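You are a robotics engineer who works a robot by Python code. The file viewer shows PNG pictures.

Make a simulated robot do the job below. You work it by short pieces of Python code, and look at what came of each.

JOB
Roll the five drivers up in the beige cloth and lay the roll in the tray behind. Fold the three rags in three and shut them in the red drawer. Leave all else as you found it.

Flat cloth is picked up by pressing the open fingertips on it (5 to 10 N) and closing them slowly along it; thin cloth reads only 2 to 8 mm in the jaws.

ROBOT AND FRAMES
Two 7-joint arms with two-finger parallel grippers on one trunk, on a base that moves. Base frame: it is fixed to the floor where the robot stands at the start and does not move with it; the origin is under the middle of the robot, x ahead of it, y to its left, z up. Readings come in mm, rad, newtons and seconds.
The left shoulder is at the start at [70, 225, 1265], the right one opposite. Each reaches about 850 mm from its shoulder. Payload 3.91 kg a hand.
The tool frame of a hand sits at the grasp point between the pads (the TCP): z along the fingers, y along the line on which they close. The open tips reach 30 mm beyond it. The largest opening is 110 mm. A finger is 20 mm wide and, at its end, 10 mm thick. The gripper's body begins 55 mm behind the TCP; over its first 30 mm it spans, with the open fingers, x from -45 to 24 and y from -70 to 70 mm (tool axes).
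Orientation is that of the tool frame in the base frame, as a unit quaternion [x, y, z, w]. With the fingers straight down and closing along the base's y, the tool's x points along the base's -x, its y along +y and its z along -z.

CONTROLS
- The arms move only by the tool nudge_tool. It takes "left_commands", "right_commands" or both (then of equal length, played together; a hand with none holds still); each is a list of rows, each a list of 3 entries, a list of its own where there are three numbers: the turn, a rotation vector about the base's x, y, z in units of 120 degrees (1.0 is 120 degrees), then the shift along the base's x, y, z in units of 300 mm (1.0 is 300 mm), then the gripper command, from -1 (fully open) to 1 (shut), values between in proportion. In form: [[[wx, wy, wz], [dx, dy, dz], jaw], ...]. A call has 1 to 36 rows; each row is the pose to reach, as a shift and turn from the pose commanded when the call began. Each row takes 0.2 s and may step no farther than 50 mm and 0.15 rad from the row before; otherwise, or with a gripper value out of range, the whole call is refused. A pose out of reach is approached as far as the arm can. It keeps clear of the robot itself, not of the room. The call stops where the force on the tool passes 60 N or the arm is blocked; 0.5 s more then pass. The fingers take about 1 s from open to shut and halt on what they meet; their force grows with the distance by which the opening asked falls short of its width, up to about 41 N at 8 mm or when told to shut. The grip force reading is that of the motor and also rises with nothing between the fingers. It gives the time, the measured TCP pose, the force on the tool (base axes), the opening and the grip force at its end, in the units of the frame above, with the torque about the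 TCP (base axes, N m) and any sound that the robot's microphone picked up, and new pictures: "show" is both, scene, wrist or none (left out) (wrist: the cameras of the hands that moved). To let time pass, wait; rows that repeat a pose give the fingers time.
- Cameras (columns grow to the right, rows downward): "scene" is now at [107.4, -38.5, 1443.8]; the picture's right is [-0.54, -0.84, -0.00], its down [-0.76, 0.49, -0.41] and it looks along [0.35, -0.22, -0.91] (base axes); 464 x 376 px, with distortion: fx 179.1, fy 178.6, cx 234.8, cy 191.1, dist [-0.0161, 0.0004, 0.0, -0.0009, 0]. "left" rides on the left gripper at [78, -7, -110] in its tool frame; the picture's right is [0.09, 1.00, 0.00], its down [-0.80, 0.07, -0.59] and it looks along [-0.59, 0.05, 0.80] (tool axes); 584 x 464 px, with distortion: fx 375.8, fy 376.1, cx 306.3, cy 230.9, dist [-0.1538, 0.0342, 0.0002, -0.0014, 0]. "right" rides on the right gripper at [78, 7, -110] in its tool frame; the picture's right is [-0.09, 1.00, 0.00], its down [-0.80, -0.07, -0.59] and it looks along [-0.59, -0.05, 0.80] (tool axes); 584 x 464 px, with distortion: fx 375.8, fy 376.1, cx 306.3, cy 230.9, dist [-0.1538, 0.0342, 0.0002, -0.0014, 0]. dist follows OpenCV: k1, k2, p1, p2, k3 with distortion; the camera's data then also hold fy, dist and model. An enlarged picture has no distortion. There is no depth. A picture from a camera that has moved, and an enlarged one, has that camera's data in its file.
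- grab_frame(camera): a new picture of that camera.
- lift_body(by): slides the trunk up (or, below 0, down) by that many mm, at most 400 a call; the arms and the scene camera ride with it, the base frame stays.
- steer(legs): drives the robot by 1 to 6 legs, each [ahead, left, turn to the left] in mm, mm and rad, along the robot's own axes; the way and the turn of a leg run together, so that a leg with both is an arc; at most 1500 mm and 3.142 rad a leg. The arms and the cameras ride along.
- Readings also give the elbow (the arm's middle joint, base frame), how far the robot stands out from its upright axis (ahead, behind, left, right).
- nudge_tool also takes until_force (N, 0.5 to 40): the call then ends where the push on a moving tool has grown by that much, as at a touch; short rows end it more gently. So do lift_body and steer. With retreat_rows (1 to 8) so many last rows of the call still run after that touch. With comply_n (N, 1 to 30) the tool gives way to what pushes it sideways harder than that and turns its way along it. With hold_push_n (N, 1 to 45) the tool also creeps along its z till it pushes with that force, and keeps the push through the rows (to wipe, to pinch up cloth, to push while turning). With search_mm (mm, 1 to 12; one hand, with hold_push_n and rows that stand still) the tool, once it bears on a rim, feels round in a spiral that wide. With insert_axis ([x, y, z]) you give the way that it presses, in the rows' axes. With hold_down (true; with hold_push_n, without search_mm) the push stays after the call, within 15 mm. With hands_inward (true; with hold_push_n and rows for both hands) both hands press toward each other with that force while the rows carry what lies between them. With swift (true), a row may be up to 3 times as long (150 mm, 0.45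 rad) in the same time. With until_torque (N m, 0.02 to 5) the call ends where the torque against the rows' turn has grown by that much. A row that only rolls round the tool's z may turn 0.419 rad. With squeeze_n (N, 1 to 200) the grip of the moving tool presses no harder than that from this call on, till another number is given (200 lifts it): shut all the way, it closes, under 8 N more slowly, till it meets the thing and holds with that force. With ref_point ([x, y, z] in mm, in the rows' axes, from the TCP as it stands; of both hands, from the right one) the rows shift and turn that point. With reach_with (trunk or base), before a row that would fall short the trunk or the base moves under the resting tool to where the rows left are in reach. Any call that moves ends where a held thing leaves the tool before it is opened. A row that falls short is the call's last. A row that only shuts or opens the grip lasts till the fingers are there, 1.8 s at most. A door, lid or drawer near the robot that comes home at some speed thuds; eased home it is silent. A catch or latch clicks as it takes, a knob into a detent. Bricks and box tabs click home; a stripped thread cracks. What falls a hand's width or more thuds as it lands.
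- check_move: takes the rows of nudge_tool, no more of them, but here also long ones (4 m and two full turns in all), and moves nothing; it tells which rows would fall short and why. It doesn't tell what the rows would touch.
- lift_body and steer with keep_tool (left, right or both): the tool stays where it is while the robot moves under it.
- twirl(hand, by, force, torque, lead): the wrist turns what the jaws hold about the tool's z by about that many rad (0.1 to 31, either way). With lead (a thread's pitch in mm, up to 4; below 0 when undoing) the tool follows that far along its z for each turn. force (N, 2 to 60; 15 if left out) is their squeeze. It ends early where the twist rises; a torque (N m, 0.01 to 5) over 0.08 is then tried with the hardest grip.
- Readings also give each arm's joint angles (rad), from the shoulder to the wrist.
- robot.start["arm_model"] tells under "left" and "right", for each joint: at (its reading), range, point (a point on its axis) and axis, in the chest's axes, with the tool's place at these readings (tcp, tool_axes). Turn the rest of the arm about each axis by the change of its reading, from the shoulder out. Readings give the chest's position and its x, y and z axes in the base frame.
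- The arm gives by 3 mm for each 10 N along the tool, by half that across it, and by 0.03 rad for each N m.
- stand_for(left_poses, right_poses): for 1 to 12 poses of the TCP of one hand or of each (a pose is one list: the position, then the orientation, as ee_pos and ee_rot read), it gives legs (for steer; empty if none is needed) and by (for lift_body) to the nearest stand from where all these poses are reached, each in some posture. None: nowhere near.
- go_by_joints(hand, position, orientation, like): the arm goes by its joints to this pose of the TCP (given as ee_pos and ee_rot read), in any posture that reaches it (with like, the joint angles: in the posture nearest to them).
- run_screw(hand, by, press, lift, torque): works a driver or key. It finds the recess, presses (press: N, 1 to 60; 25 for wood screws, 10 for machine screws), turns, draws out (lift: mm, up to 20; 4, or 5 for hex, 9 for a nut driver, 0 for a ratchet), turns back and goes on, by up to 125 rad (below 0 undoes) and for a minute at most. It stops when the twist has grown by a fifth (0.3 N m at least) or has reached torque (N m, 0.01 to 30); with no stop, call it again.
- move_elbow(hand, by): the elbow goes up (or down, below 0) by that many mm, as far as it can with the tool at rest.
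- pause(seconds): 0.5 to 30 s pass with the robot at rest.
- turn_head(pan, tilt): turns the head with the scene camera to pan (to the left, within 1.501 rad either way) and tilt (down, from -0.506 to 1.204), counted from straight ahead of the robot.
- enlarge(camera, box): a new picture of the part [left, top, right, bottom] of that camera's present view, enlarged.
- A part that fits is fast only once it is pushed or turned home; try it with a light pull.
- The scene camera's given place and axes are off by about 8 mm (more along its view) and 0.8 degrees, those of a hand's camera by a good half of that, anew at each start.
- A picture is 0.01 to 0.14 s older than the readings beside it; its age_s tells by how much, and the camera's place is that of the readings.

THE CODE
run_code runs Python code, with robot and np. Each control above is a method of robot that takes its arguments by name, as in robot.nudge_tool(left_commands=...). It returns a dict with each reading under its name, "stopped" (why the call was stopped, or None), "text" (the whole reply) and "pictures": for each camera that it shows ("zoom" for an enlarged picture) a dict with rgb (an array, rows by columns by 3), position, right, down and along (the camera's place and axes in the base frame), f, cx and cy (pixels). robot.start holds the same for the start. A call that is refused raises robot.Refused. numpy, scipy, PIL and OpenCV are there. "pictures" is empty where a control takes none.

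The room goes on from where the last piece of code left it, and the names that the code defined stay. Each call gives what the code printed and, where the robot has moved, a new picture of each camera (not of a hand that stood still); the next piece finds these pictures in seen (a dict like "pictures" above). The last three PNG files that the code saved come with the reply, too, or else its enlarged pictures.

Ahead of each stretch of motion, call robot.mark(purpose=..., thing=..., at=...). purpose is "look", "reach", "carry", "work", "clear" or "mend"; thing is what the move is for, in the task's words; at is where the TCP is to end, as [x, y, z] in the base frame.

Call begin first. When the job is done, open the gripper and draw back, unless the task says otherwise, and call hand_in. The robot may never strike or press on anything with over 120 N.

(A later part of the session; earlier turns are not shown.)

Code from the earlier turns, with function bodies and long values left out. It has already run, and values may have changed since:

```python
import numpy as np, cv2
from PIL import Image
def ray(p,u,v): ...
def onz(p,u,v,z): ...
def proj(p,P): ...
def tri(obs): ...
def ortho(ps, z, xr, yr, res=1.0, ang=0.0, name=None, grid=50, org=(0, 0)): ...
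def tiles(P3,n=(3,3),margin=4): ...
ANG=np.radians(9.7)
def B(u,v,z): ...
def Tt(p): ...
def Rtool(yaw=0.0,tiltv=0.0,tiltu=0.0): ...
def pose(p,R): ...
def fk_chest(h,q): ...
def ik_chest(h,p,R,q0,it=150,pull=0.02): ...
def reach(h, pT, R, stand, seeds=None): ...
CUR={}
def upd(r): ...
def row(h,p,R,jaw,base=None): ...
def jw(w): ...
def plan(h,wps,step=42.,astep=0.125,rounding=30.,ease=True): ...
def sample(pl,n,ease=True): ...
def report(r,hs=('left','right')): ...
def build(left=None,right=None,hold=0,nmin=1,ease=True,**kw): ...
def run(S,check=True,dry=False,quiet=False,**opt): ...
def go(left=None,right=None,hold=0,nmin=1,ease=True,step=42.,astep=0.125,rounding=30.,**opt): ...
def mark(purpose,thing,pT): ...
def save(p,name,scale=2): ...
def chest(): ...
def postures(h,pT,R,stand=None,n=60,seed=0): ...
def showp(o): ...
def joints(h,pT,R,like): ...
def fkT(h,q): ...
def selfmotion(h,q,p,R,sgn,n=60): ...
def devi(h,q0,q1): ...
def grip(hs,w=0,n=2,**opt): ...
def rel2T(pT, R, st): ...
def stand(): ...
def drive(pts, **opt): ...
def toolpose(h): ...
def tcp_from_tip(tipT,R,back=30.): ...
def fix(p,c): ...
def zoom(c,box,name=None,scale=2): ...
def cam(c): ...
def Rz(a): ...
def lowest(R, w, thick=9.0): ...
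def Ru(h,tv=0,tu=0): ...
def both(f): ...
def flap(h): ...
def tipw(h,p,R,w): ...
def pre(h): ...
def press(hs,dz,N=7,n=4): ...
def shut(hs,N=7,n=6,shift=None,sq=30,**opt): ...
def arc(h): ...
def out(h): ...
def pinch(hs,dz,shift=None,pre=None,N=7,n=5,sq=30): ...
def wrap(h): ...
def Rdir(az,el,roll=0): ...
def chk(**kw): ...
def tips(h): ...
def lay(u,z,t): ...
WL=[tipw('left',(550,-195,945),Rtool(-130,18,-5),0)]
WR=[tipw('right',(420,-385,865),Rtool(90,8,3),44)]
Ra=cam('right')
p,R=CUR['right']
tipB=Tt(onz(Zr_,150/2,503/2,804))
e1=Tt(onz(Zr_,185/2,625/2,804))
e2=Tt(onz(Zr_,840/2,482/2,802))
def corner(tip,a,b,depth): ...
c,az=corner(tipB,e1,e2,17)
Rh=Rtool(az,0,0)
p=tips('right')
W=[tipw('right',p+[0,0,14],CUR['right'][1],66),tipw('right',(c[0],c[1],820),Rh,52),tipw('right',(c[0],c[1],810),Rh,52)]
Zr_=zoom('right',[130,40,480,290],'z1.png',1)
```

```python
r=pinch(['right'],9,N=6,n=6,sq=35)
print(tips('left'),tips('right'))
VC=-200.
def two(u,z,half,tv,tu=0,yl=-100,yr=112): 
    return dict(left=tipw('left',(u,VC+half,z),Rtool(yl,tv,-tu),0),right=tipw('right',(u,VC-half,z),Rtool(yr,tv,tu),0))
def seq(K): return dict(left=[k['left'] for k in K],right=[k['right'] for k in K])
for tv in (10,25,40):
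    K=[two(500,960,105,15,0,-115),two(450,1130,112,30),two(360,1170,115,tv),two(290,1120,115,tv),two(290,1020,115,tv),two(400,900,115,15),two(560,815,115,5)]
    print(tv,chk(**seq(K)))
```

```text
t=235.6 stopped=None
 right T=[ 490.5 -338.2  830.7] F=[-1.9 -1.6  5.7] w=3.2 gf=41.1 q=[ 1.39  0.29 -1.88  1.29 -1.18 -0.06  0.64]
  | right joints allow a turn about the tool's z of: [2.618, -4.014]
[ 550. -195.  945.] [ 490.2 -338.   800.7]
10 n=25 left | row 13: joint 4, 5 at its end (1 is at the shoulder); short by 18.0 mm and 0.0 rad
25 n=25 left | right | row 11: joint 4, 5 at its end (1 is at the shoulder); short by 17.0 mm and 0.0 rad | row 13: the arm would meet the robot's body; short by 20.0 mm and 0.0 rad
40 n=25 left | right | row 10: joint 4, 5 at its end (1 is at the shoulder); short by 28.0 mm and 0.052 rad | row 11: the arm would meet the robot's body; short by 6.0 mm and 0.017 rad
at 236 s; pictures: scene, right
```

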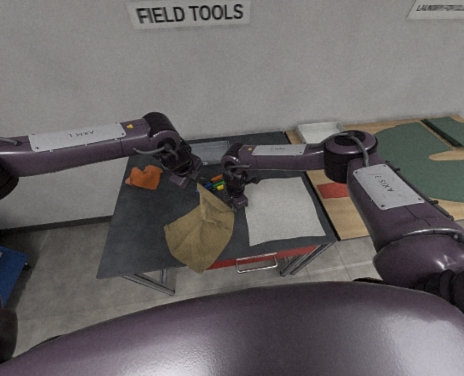

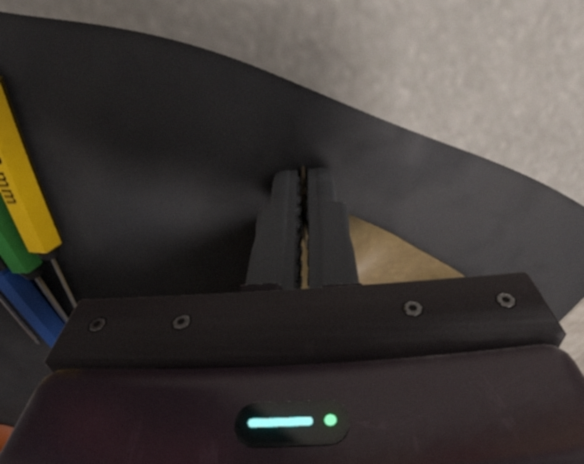

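```python
VC=-271.
for tv in (5,15,25):
    K=[two(500,960,105,15,0,-115),two(480,1120,112,20),two(450,1190,112,tv),two(360,1190,112,tv),two(360,1050,112,tv),two(480,910,112,15),two(635,815,112,12)]
    print(tv,chk(**seq(K)))
```

```text
5 ok n=25
15 ok n=25
25 ok n=25
at 236 s; pictures: scene
```

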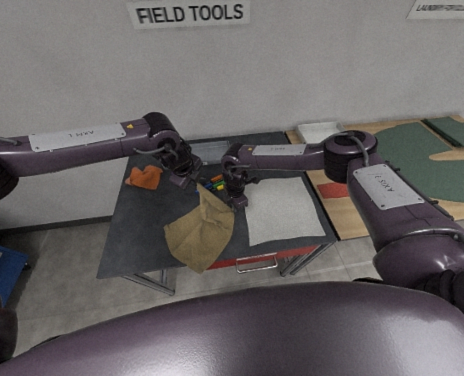

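```python
K=[two(500,960,100,15,0,-115),two(480,1120,108,20),two(440,1195,110,20)]
K[0]['left']=tipw('left',(520,-180,980),Rtool(-118,16,-3),0); K[0]['right']=tipw('right',(490,-360,930),Rtool(112,12,0),0)
mark('mend','hang the beige cloth by its short edge',(430,-381,1223))
r=go(**seq(K),step=35)
Zc=zoom('scene',[120,90,300,290],'z1.png')
```

```text
t=239.4 stopped=None
 left T=[ 429.  -160.4 1221.2] F=[-0.1 -0.1 -1.4] w=2.4 gf=40.5 q=[ 2.6   0.55 -2.01  2.06 -1.25  0.48  1.28]
 right T=[ 428.6 -382.3 1220.6] F=[-0.5  0.6 -1.6] w=2.8 gf=40.8 q=[ 2.61  0.57 -2.02  2.08 -1.25  0.47  1.08]
  | left joints allow a turn about the tool's z of: [4.363, -1.745]
  | right joints allow a turn about the tool's z of: [1.92, -4.189]
at 240 s; pictures: scene, right, left, z1.png
```

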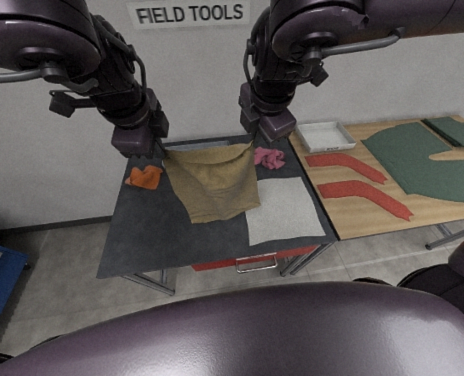

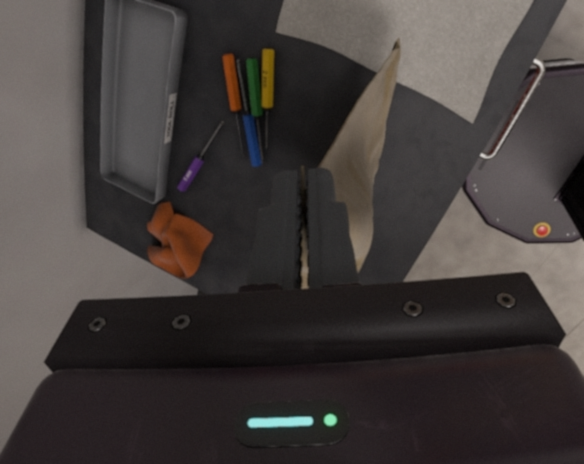

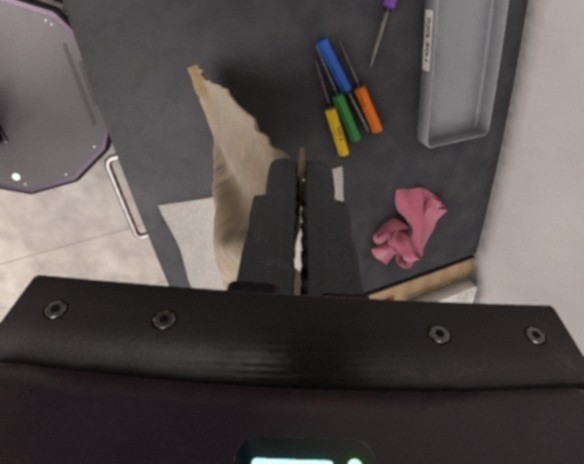

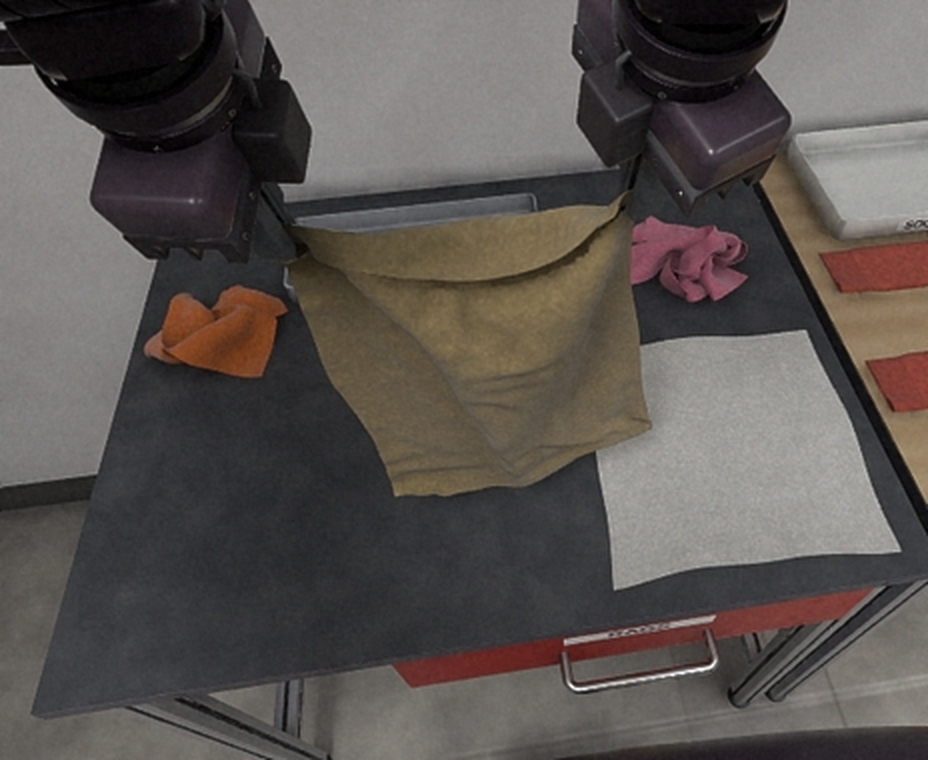

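```python
mark('mend','lay the beige cloth out lengthwise',(555,-318,845))
r=drive([(-90,-200,0)])
VC=-200.
K=[two(278,1180,117,20),two(272,1060,118,20)]
print(chk(**seq(K+[two(400,930,118,15),two(555,818,118,12)])))
r=go(**seq(K),step=35,rounding=20)
Zc=zoom('scene',[120,120,300,290],'z1.png')
```

```text
t=241.6 stopped=None
 left T=[ 354.3  -89.2 1221.9] F=[-0.9  0.1  1.1] w=2.4 gf=41.0 q=[ 2.6   0.55 -2.01  2.06 -1.25  0.48  1.28]
 right T=[ 353.2 -310.8 1221. ] F=[-0.9  0.8 -1.4] w=2.8 gf=40.8 q=[ 2.61  0.57 -2.02  2.08 -1.25  0.47  1.08]
stand [ -84.7 -197.    -0.4] chest [-52.6, -207.4, 1265.9] [480.0, 260.0, 440.0, 440.0]
ok n=15
t=244.4 stopped=None
 left T=[ 265.   -83.5 1087.6] F=[ 0.  -0.5  1.1] w=2.4 gf=41.2 q=[ 2.43  0.58 -2.04  2.5  -1.14  0.12  1.67]
 right T=[ 265.2 -319.2 1087.1] F=[-1.2  0.5 -1.2] w=2.8 gf=40.9 q=[ 2.36  0.64 -1.98  2.51 -1.22  0.1   1.43]
  | left joints allow a turn about the tool's z of: [4.712, -1.396]
  | right joints allow a turn about the tool's z of: [1.571, -4.363]
at 245 s; pictures: scene, right, left, z1.png
```

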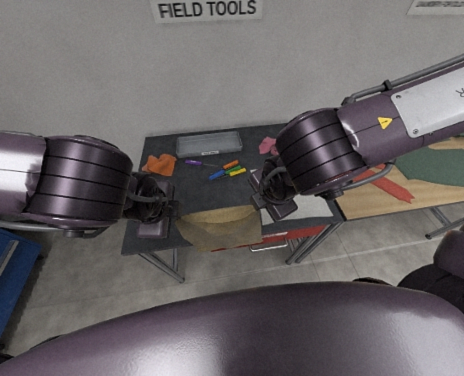

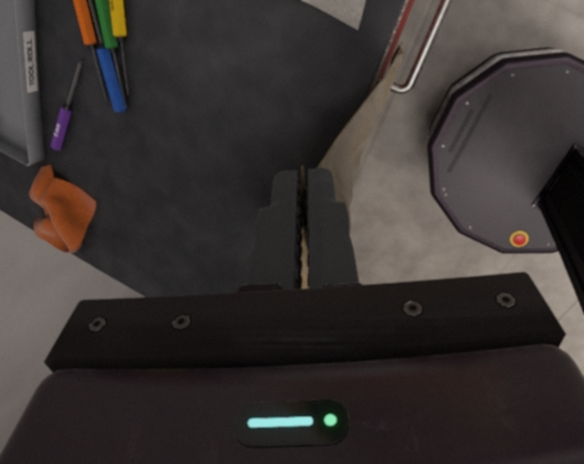

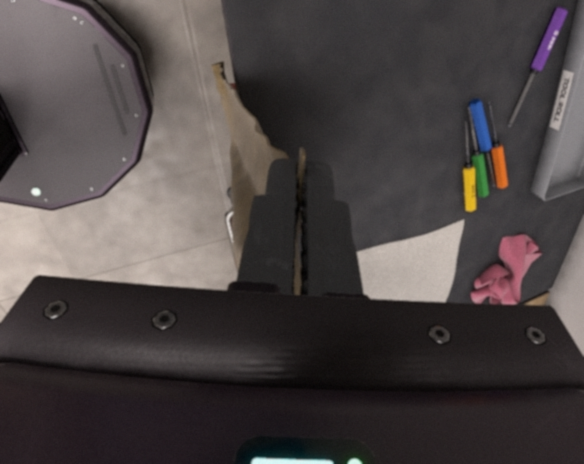

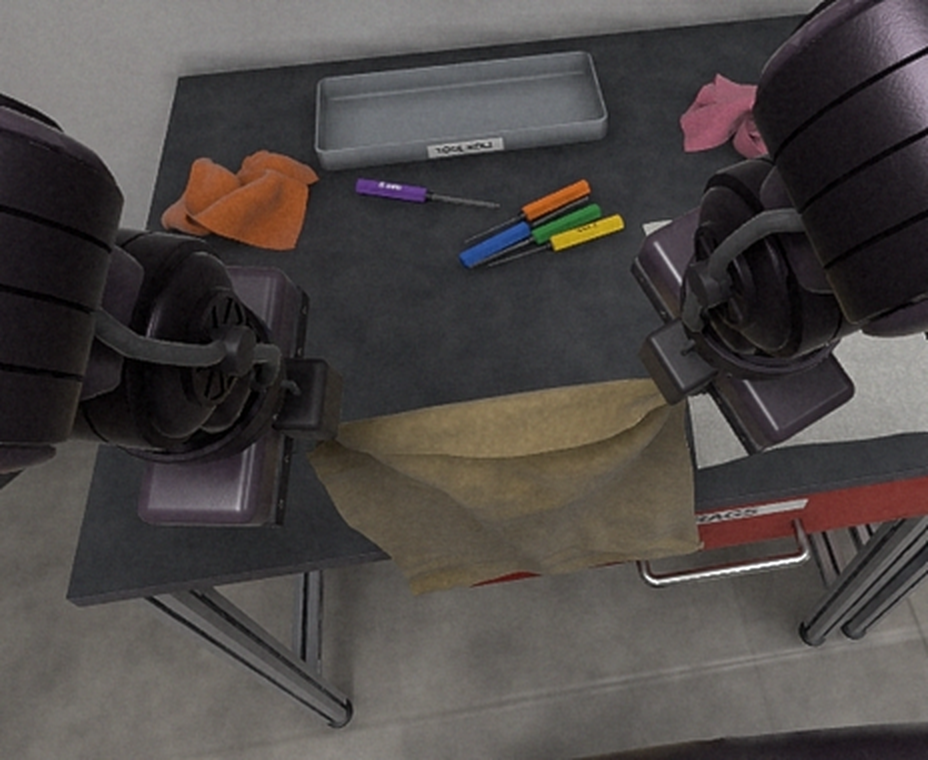

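```python
K=[two(340,975,120,18),two(430,880,121,15),two(510,825,121,12),two(556,813,121,10)]
r=go(**seq(K),step=28,rounding=20)
Zc=zoom('scene',[150,150,290,280],'z1.png')
```

```text
t=251.2 stopped=None
 left T=[552.7 -80.  841.7] F=[ 0.6 -3.  -0.2] w=2.4 gf=41.0 q=[ 1.51  0.13 -2.19  0.87 -0.9   0.2   0.71]
 right T=[ 553.6 -321.9  841.3] F=[-1.7  1.9 -0.8] w=2.8 gf=40.7 q=[ 1.5   0.16 -2.16  0.88 -0.91  0.18  0.48]
  | left joints allow a turn about the tool's z of: [4.014, -5.236]
  | right joints allow a turn about the tool's z of: [5.411, -3.665]
at 251 s; pictures: scene, right, left, z1.png
```

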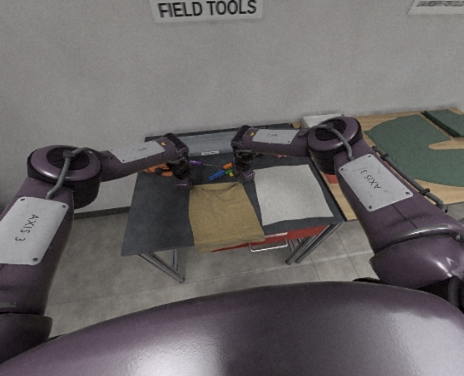

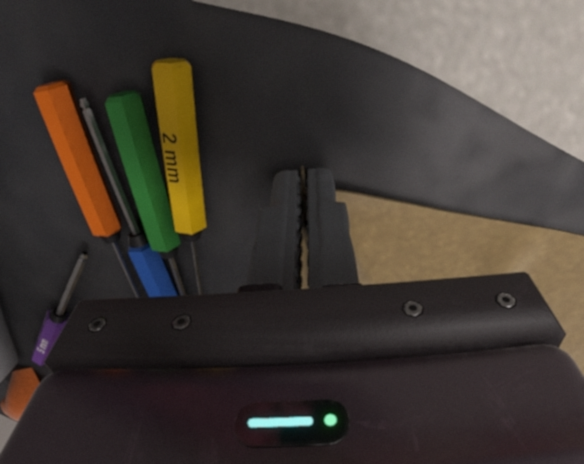

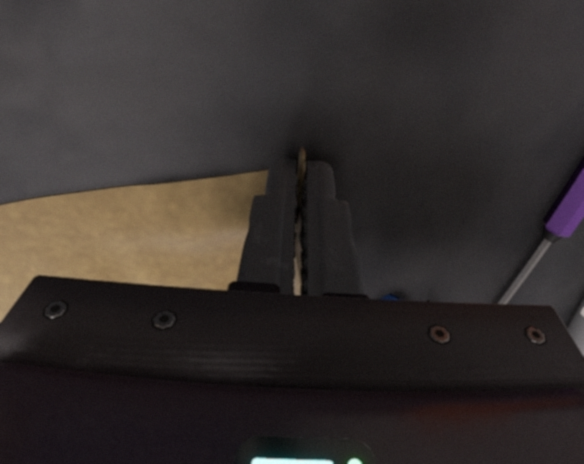

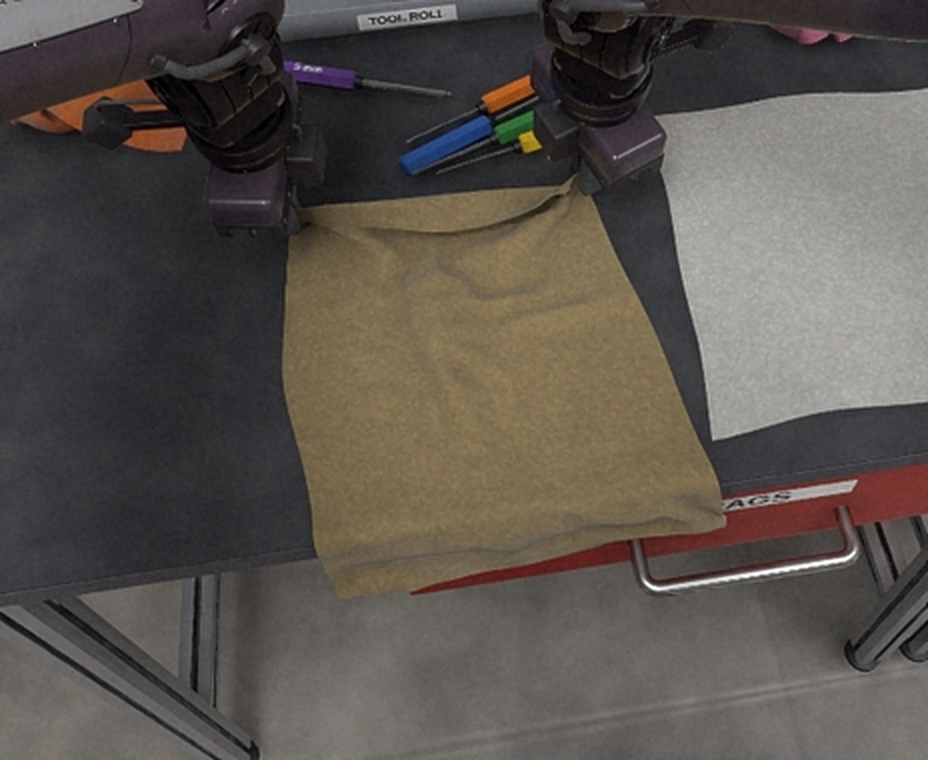

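```python
mark('clear','the beige cloth',(470,-330,900))
r=go(**seq([two(557,806,121,10)]),quiet=True)
r=grip(['left','right'],20,1,quiet=True,squeeze_n=200)
WL=[tipw('left',(560,-76,835),Rtool(-100,10),22),tipw('left',(530,-60,875),Rtool(-100,8),28)]
WR=[tipw('right',(560,-324,835),Rtool(112,10),22),tipw('right',(485,-345,875),Rtool(103,3),26)]
r=go(left=WL,right=WR,rounding=10,quiet=True)
mark('mend','the drivers',(630,-345,905))
r=drive([(60,-200,0)])
Zc=zoom('scene',[150,160,290,285],'z1.png')
La=cam('left');Ra=cam('right')
ortho([Ra],809,(560,740),(-400,-150),0.25,ang=ANG,name='top3.png',grid=10);
ortho([Zc],803,(280,780),(-420,20),0.5,ang=ANG,name='top.png',grid=20);
```

```text
t=256.9 stopped=None
 left T=[668.6 -59.  903.9] F=[-1.3  2.1  0.9] w=28.4 gf=0.0 q=[ 1.66  0.29 -2.13  1.15 -1.02  0.17  0.75]
 right T=[ 628.6 -345.   903.9] F=[-1.4 -0.6 -2. ] w=24.8 gf=0.0 q=[ 1.65  0.39 -2.06  1.28 -1.11  0.15  0.69]
stand [  54.7 -200.     0.7] chest [92.8, -186.6, 1268.4] [670.0, 260.0, 380.0, 400.0]
at 257 s; pictures: scene, right, left, z1.png, top3.png, top.png
```

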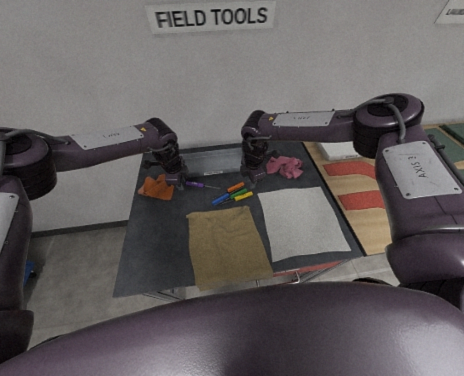

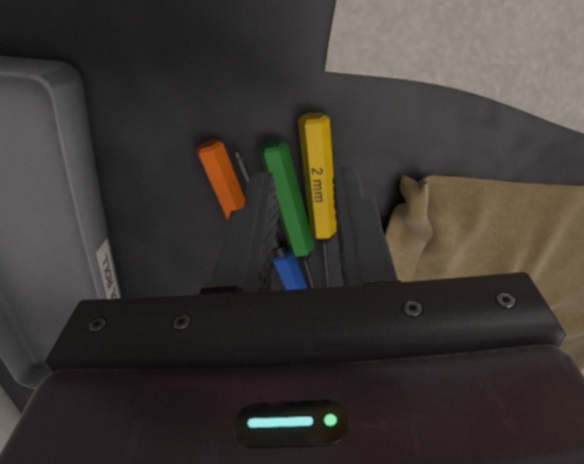

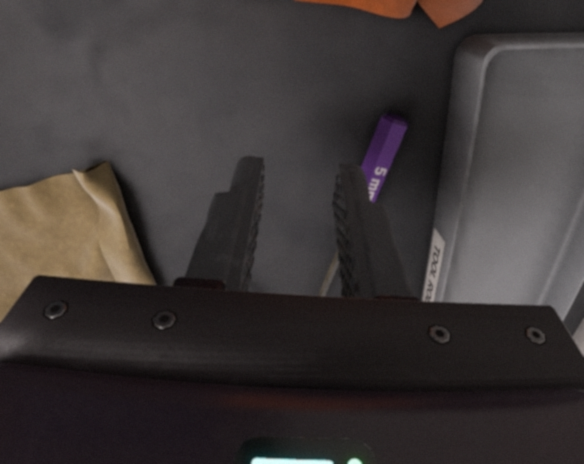

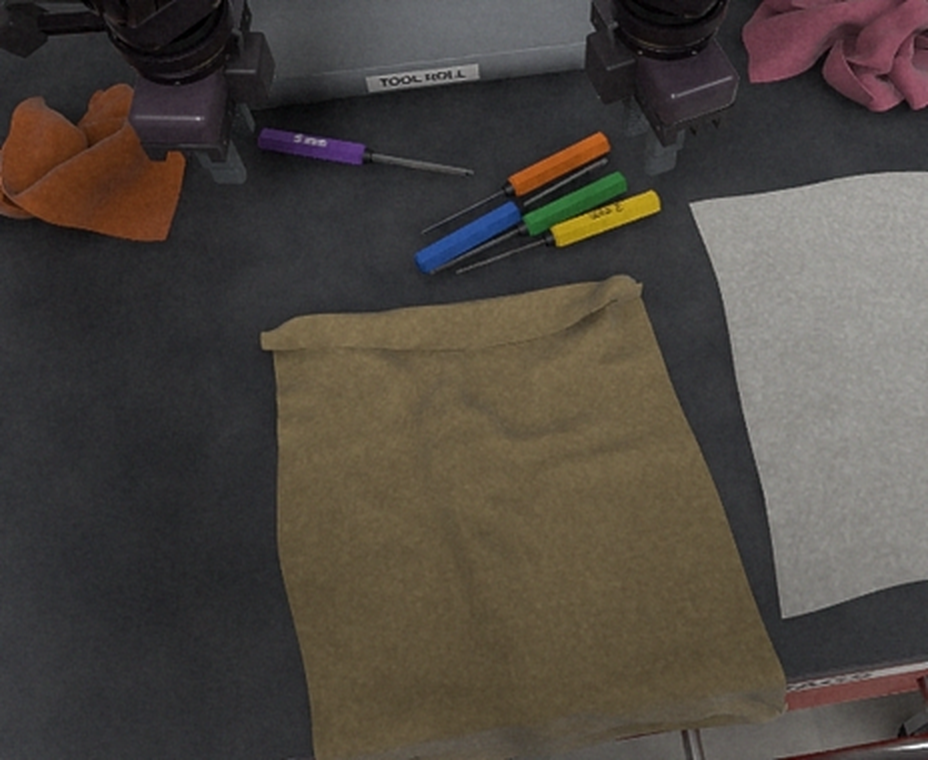

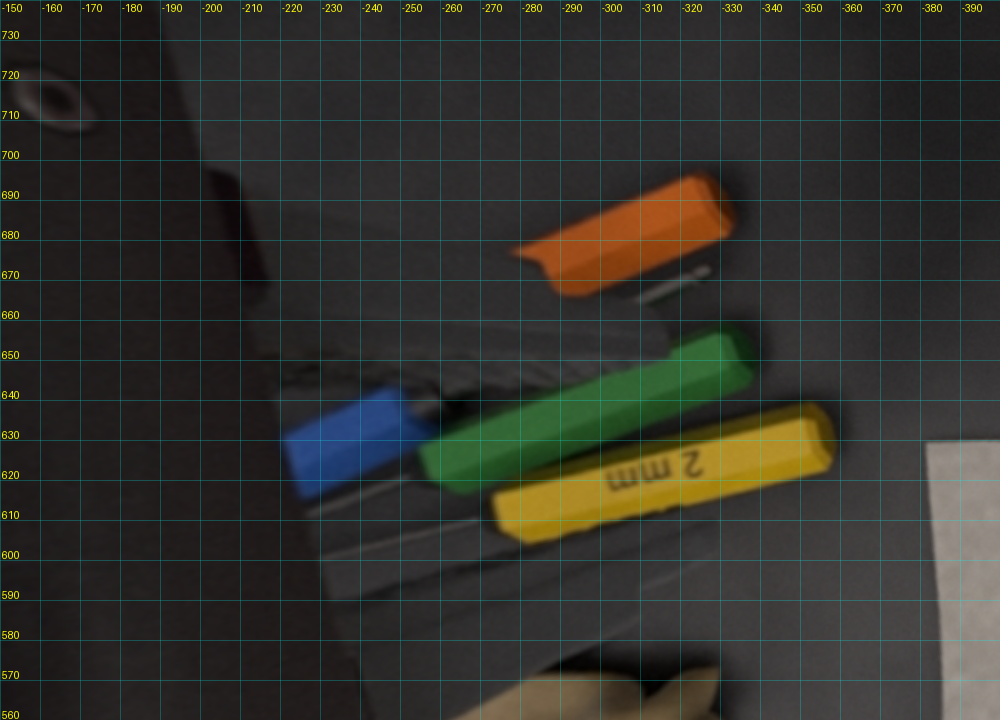

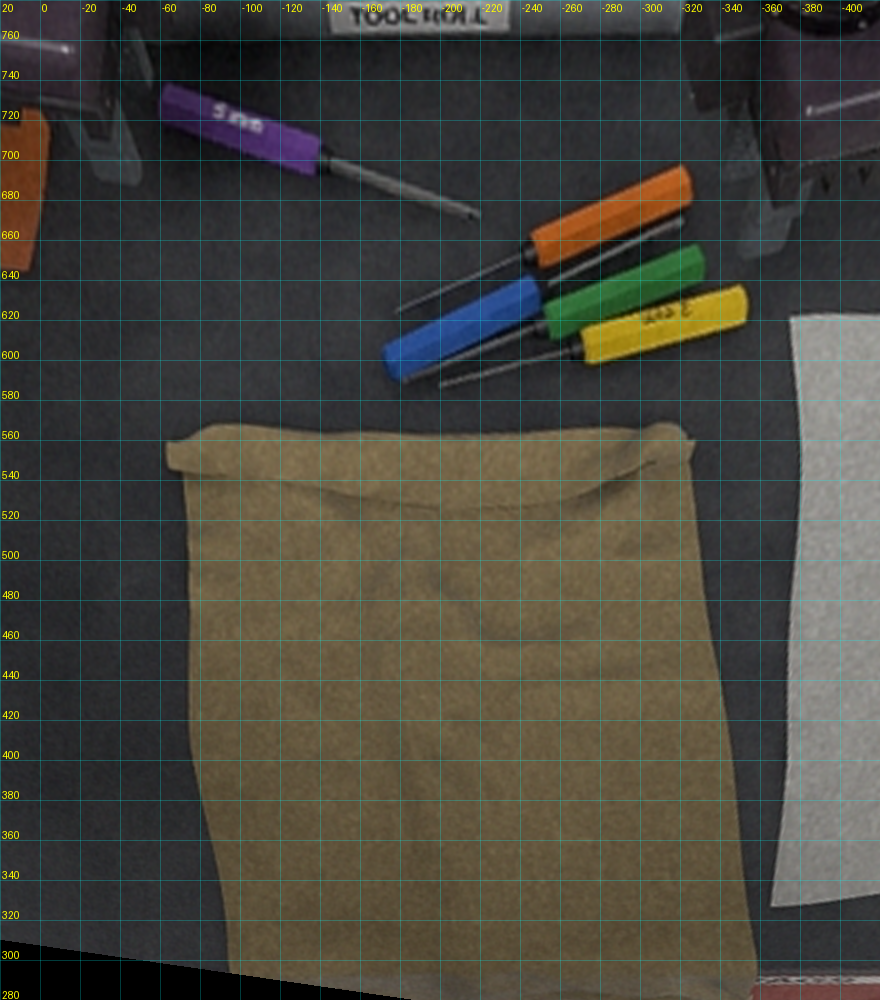

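```python
ps=cam('scene'); pl=cam('left'); pr=cam('right')
Image.fromarray(ps['rgb'].astype(np.uint8)).resize((928,752),Image.LANCZOS).save('s.png')
Image.fromarray(np.hstack([pl['rgb'],pr['rgb']]).astype(np.uint8)).save('h.png')
z=zoom('scene',[110,60,330,240],None,2)
ortho([ps,z],803,(280,930),(-420,60),0.6,ang=ANG,name='o.png')
print(ps['position'],z['rgb'].shape)
```

```text
[ 221.9 -175.8 1460.5] (380, 464, 3)
at 257 s; pictures: s.png, h.png, o.png
```

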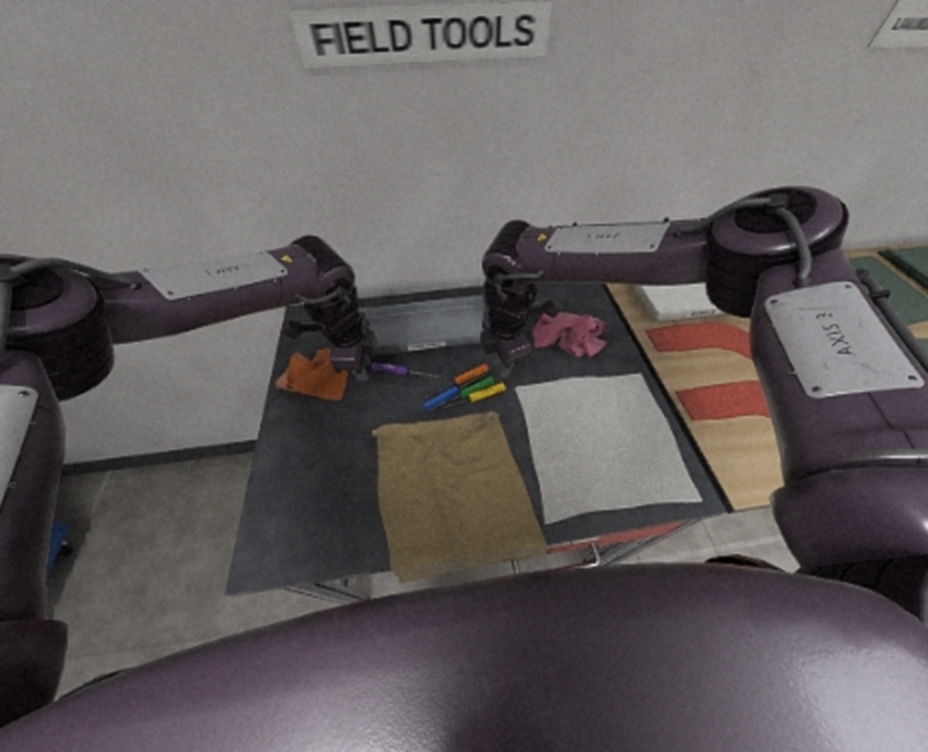

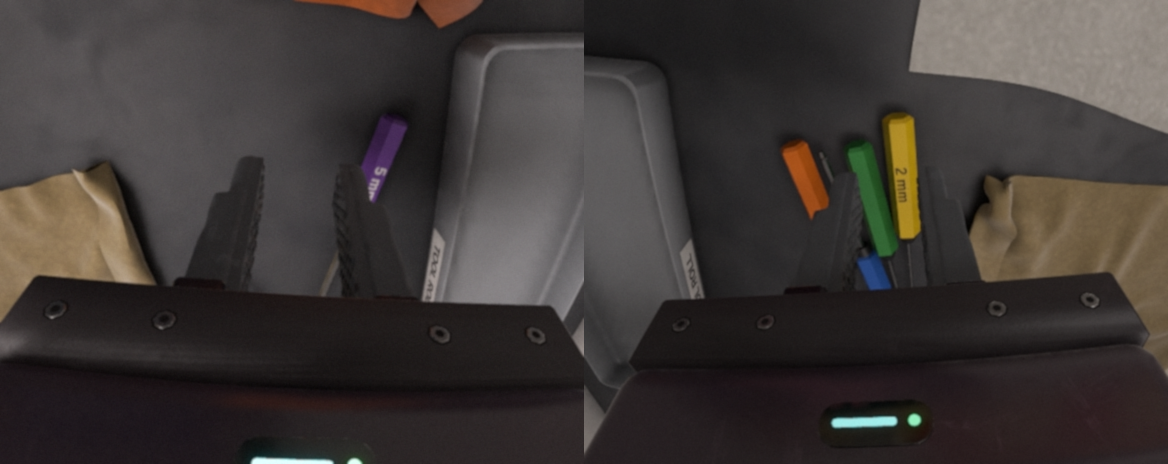

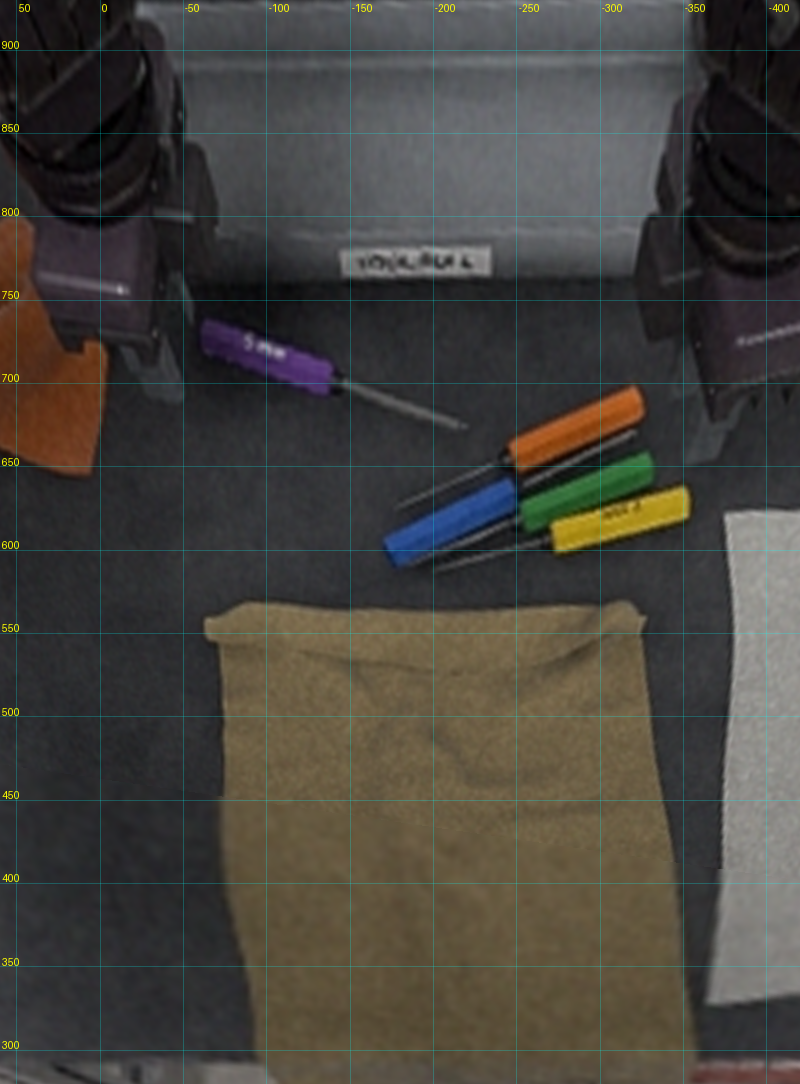

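```python
a=ortho([pr],809,(520,740),(-400,-200),0.33,ang=ANG,name='a.png',grid=20)
b=ortho([pl],809,(520,780),(-200,0),0.33,ang=ANG,name='b.png',grid=20)
z2=zoom('scene',[195,170,265,215],None,6)
c=ortho([z2],809,(560,760),(-380,-140),0.33,ang=ANG,name='c.png',grid=20)
```

```text
at 257 s; pictures: a.png, b.png, c.png
```

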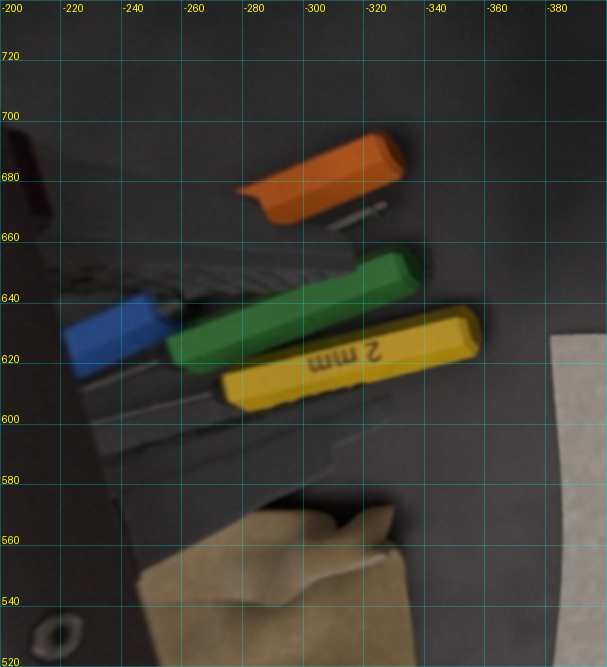

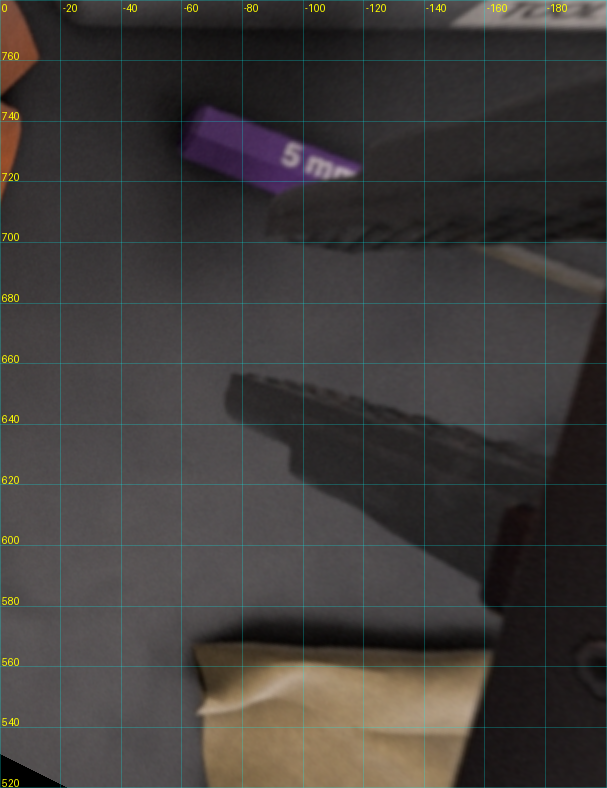

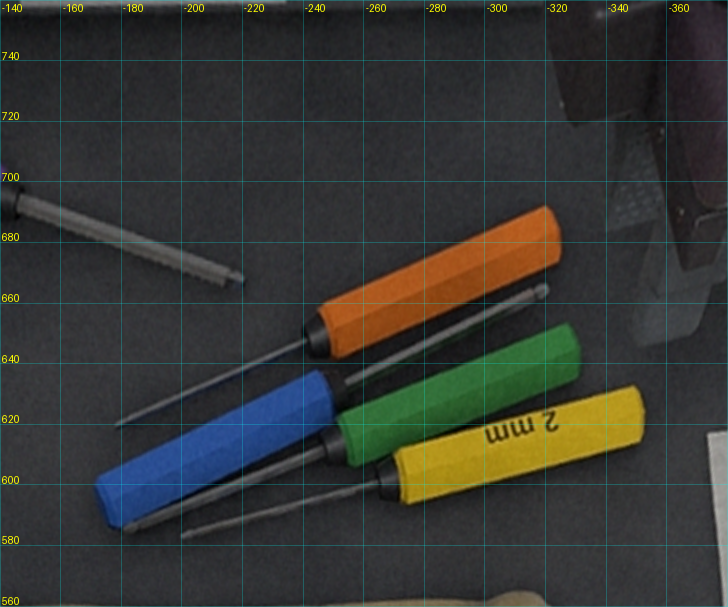

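```python
def hpos(end,az,d,off=0.):
    a=np.radians(az); c=np.array([np.cos(a),np.sin(a)]); n=np.array([-c[1],c[0]])
    if n[0]<0: n=-n
    return np.array(end,float)-d*c+off*n
def W(h,p,z,yaw,w,tv=0,tu=0): return tipw(h,(p[0],p[1],z),Rtool(yaw,tv,tu),w)
py=hpos((631,-356),-76,4.5)
mark('reach','yellow driver',(*py,833))
go(right=[W('right',py,835,104,25),W('right',py,803,104,25)],rounding=10)
grip(['right'],0,n=1,squeeze_n=25)
p=cam('right'); Image.fromarray(p['rgb'].astype(np.uint8)).save('a.png')
```

```text
t=257.9 stopped=None
 right T=[ 629.6 -351.3  833.1] F=[-0.5 -0.3 -0.7] w=24.8 gf=0.0 q=[ 1.5   0.3  -2.1   1.06 -1.04  0.19  0.6 ]
  | right joints allow a turn about the tool's z of: [2.793, -3.84]
t=259.0 stopped=None
 right T=[ 629.7 -351.3  833.3] F=[ 0.2 -0.7 -0.4] w=17.2 gf=24.0 q=[ 1.5   0.3  -2.1   1.07 -1.04  0.18  0.61]
  | right joints allow a turn about the tool's z of: [2.793, -3.84]
at 259 s; pictures: scene, right, a.png
```

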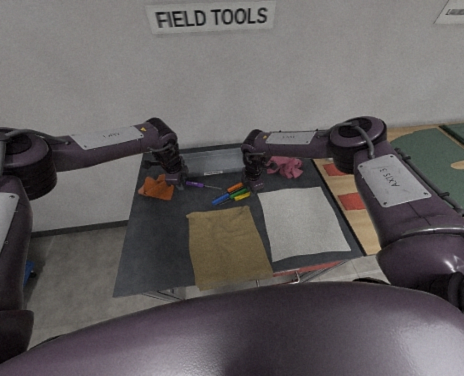

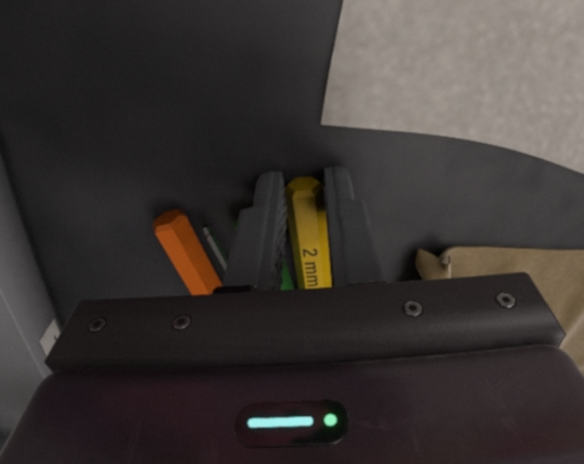

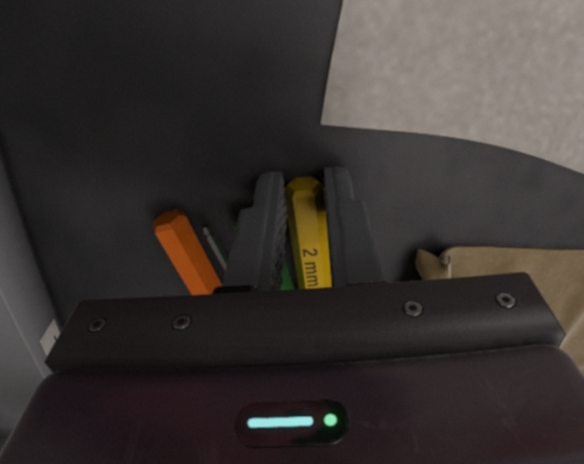

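```python
RE,LE=-296,-118
t=np.array([435,RE+4.5])
mark('carry','yellow driver',(*t,835.5))
print(chk(right=[W('right',py+[-5,2],850,104,0),W('right',t+[15,-4],850,90,0),W('right',t,815,90,0)]))
go(right=[W('right',py+[-5,2],850,104,0),W('right',t+[15,-4],850,90,0),W('right',t,815,90,0)])
z2=zoom('scene',[180,190,270,260],'a.png',4)
ortho([z2],819,(380,600),(-360,-60),0.4,ang=ANG,name='c.png',grid=20)
```

```text
ok n=8
t=261.4 stopped=None
 right T=[ 434.8 -291.2  845.3] F=[-1.   0.7 -1.7] w=17.2 gf=24.0 q=[ 1.48  0.49 -2.02  1.87 -1.12 -0.23  1.35]
  | right joints allow a turn about the tool's z of: [1.745, -4.538]
at 261 s; pictures: scene, right, a.png, c.png
```

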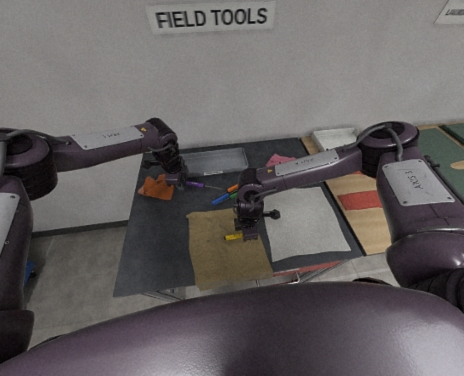

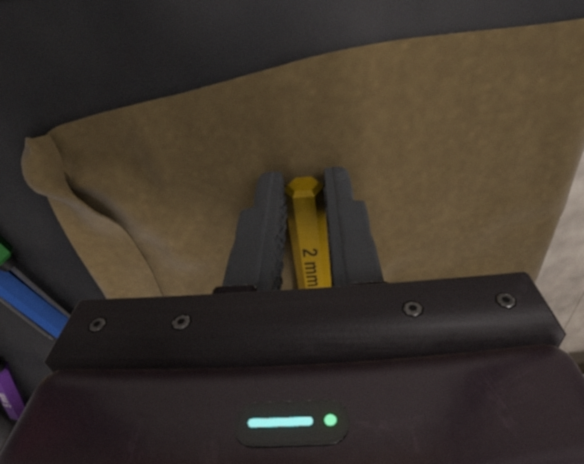

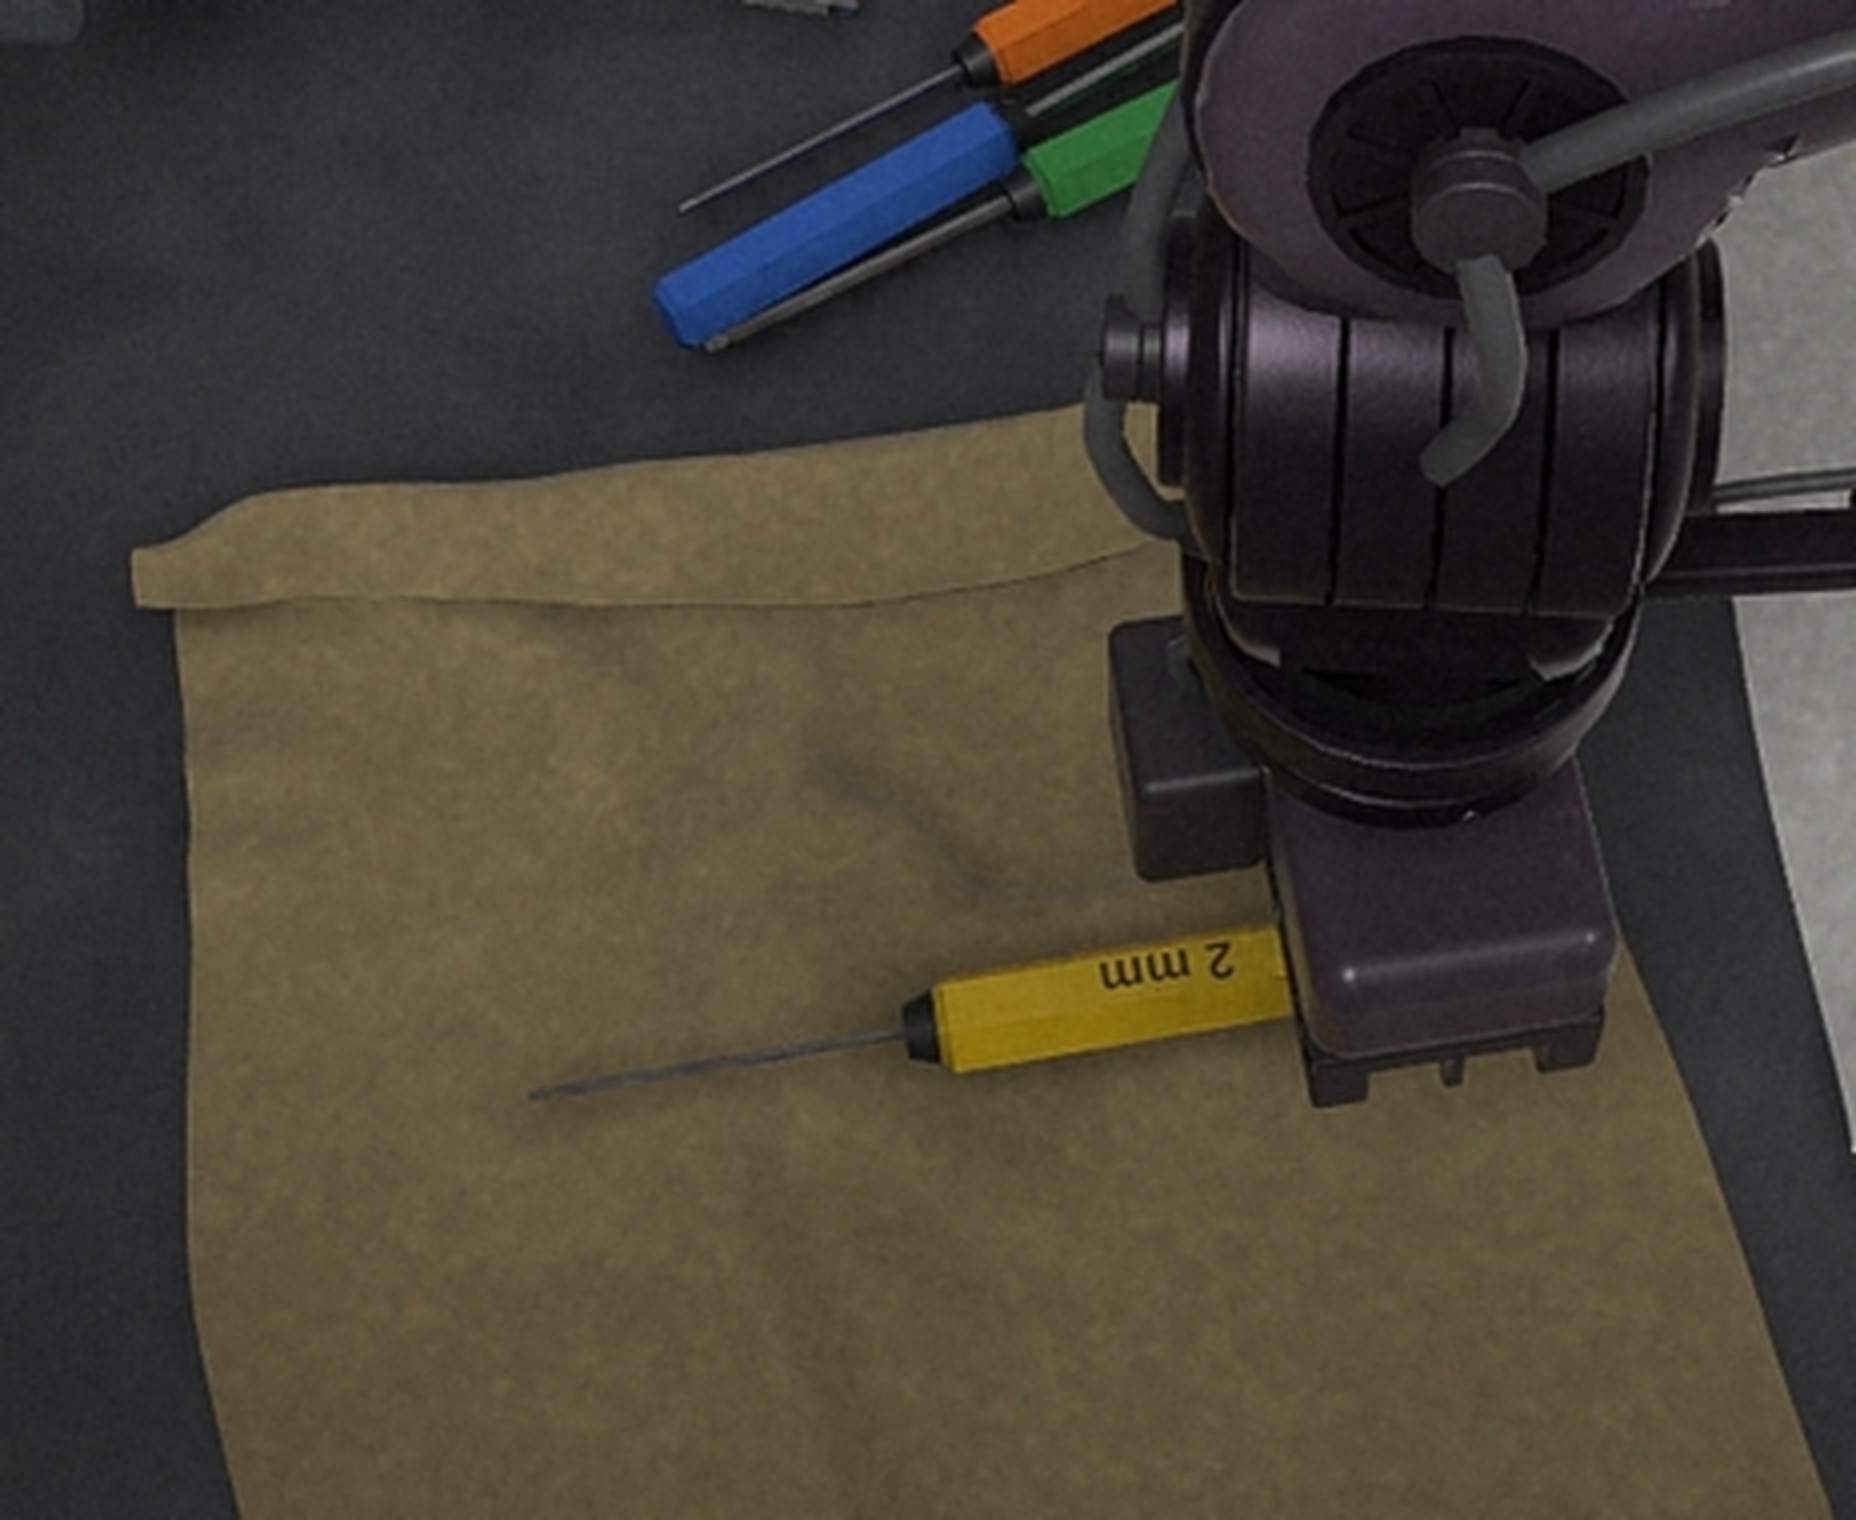

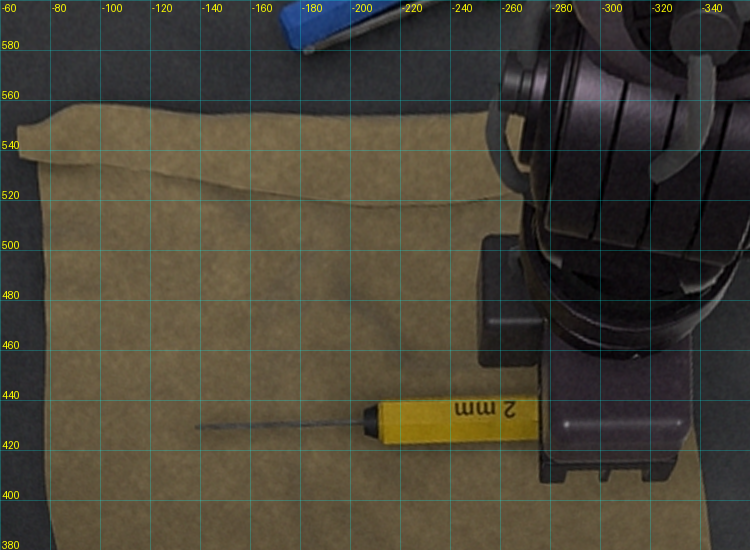

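```python
go(right=[W('right',t,805,90,0)])
mark('clear','yellow driver',(*t,835))
grip(['right'],23,n=1,quiet=True)
pg=hpos((650,-335),-70.3,6,-1.0)
mark('reach','green driver',(*pg,833))
go(right=[W('right',t+[2,0],850,90,23),W('right',pg+[-8,0],855,109.7,23),W('right',pg,826,109.7,23)])
p=cam('right'); ortho([p],809,(600,720),(-380,-260),0.2,ang=ANG,name='a.png',grid=20)
```

```text
t=262.0 stopped=None
 right T=[ 435.8 -292.   835.2] F=[-0.3 -0.5 -0.5] w=17.2 gf=24.0 q=[ 1.46  0.48 -2.02  1.84 -1.1  -0.24  1.33]
  | right joints allow a turn about the tool's z of: [1.745, -4.538]
t=265.1 stopped=None
 right T=[ 647.8 -330.1  856.5] F=[-0.8 -0.4  0.2] w=23.2 gf=0.1 q=[ 1.54  0.22 -2.12  0.99 -1.07  0.27  0.52]
  | right joints allow a turn about the tool's z of: [2.967, -3.84]
at 265 s; pictures: scene, right, a.png
```

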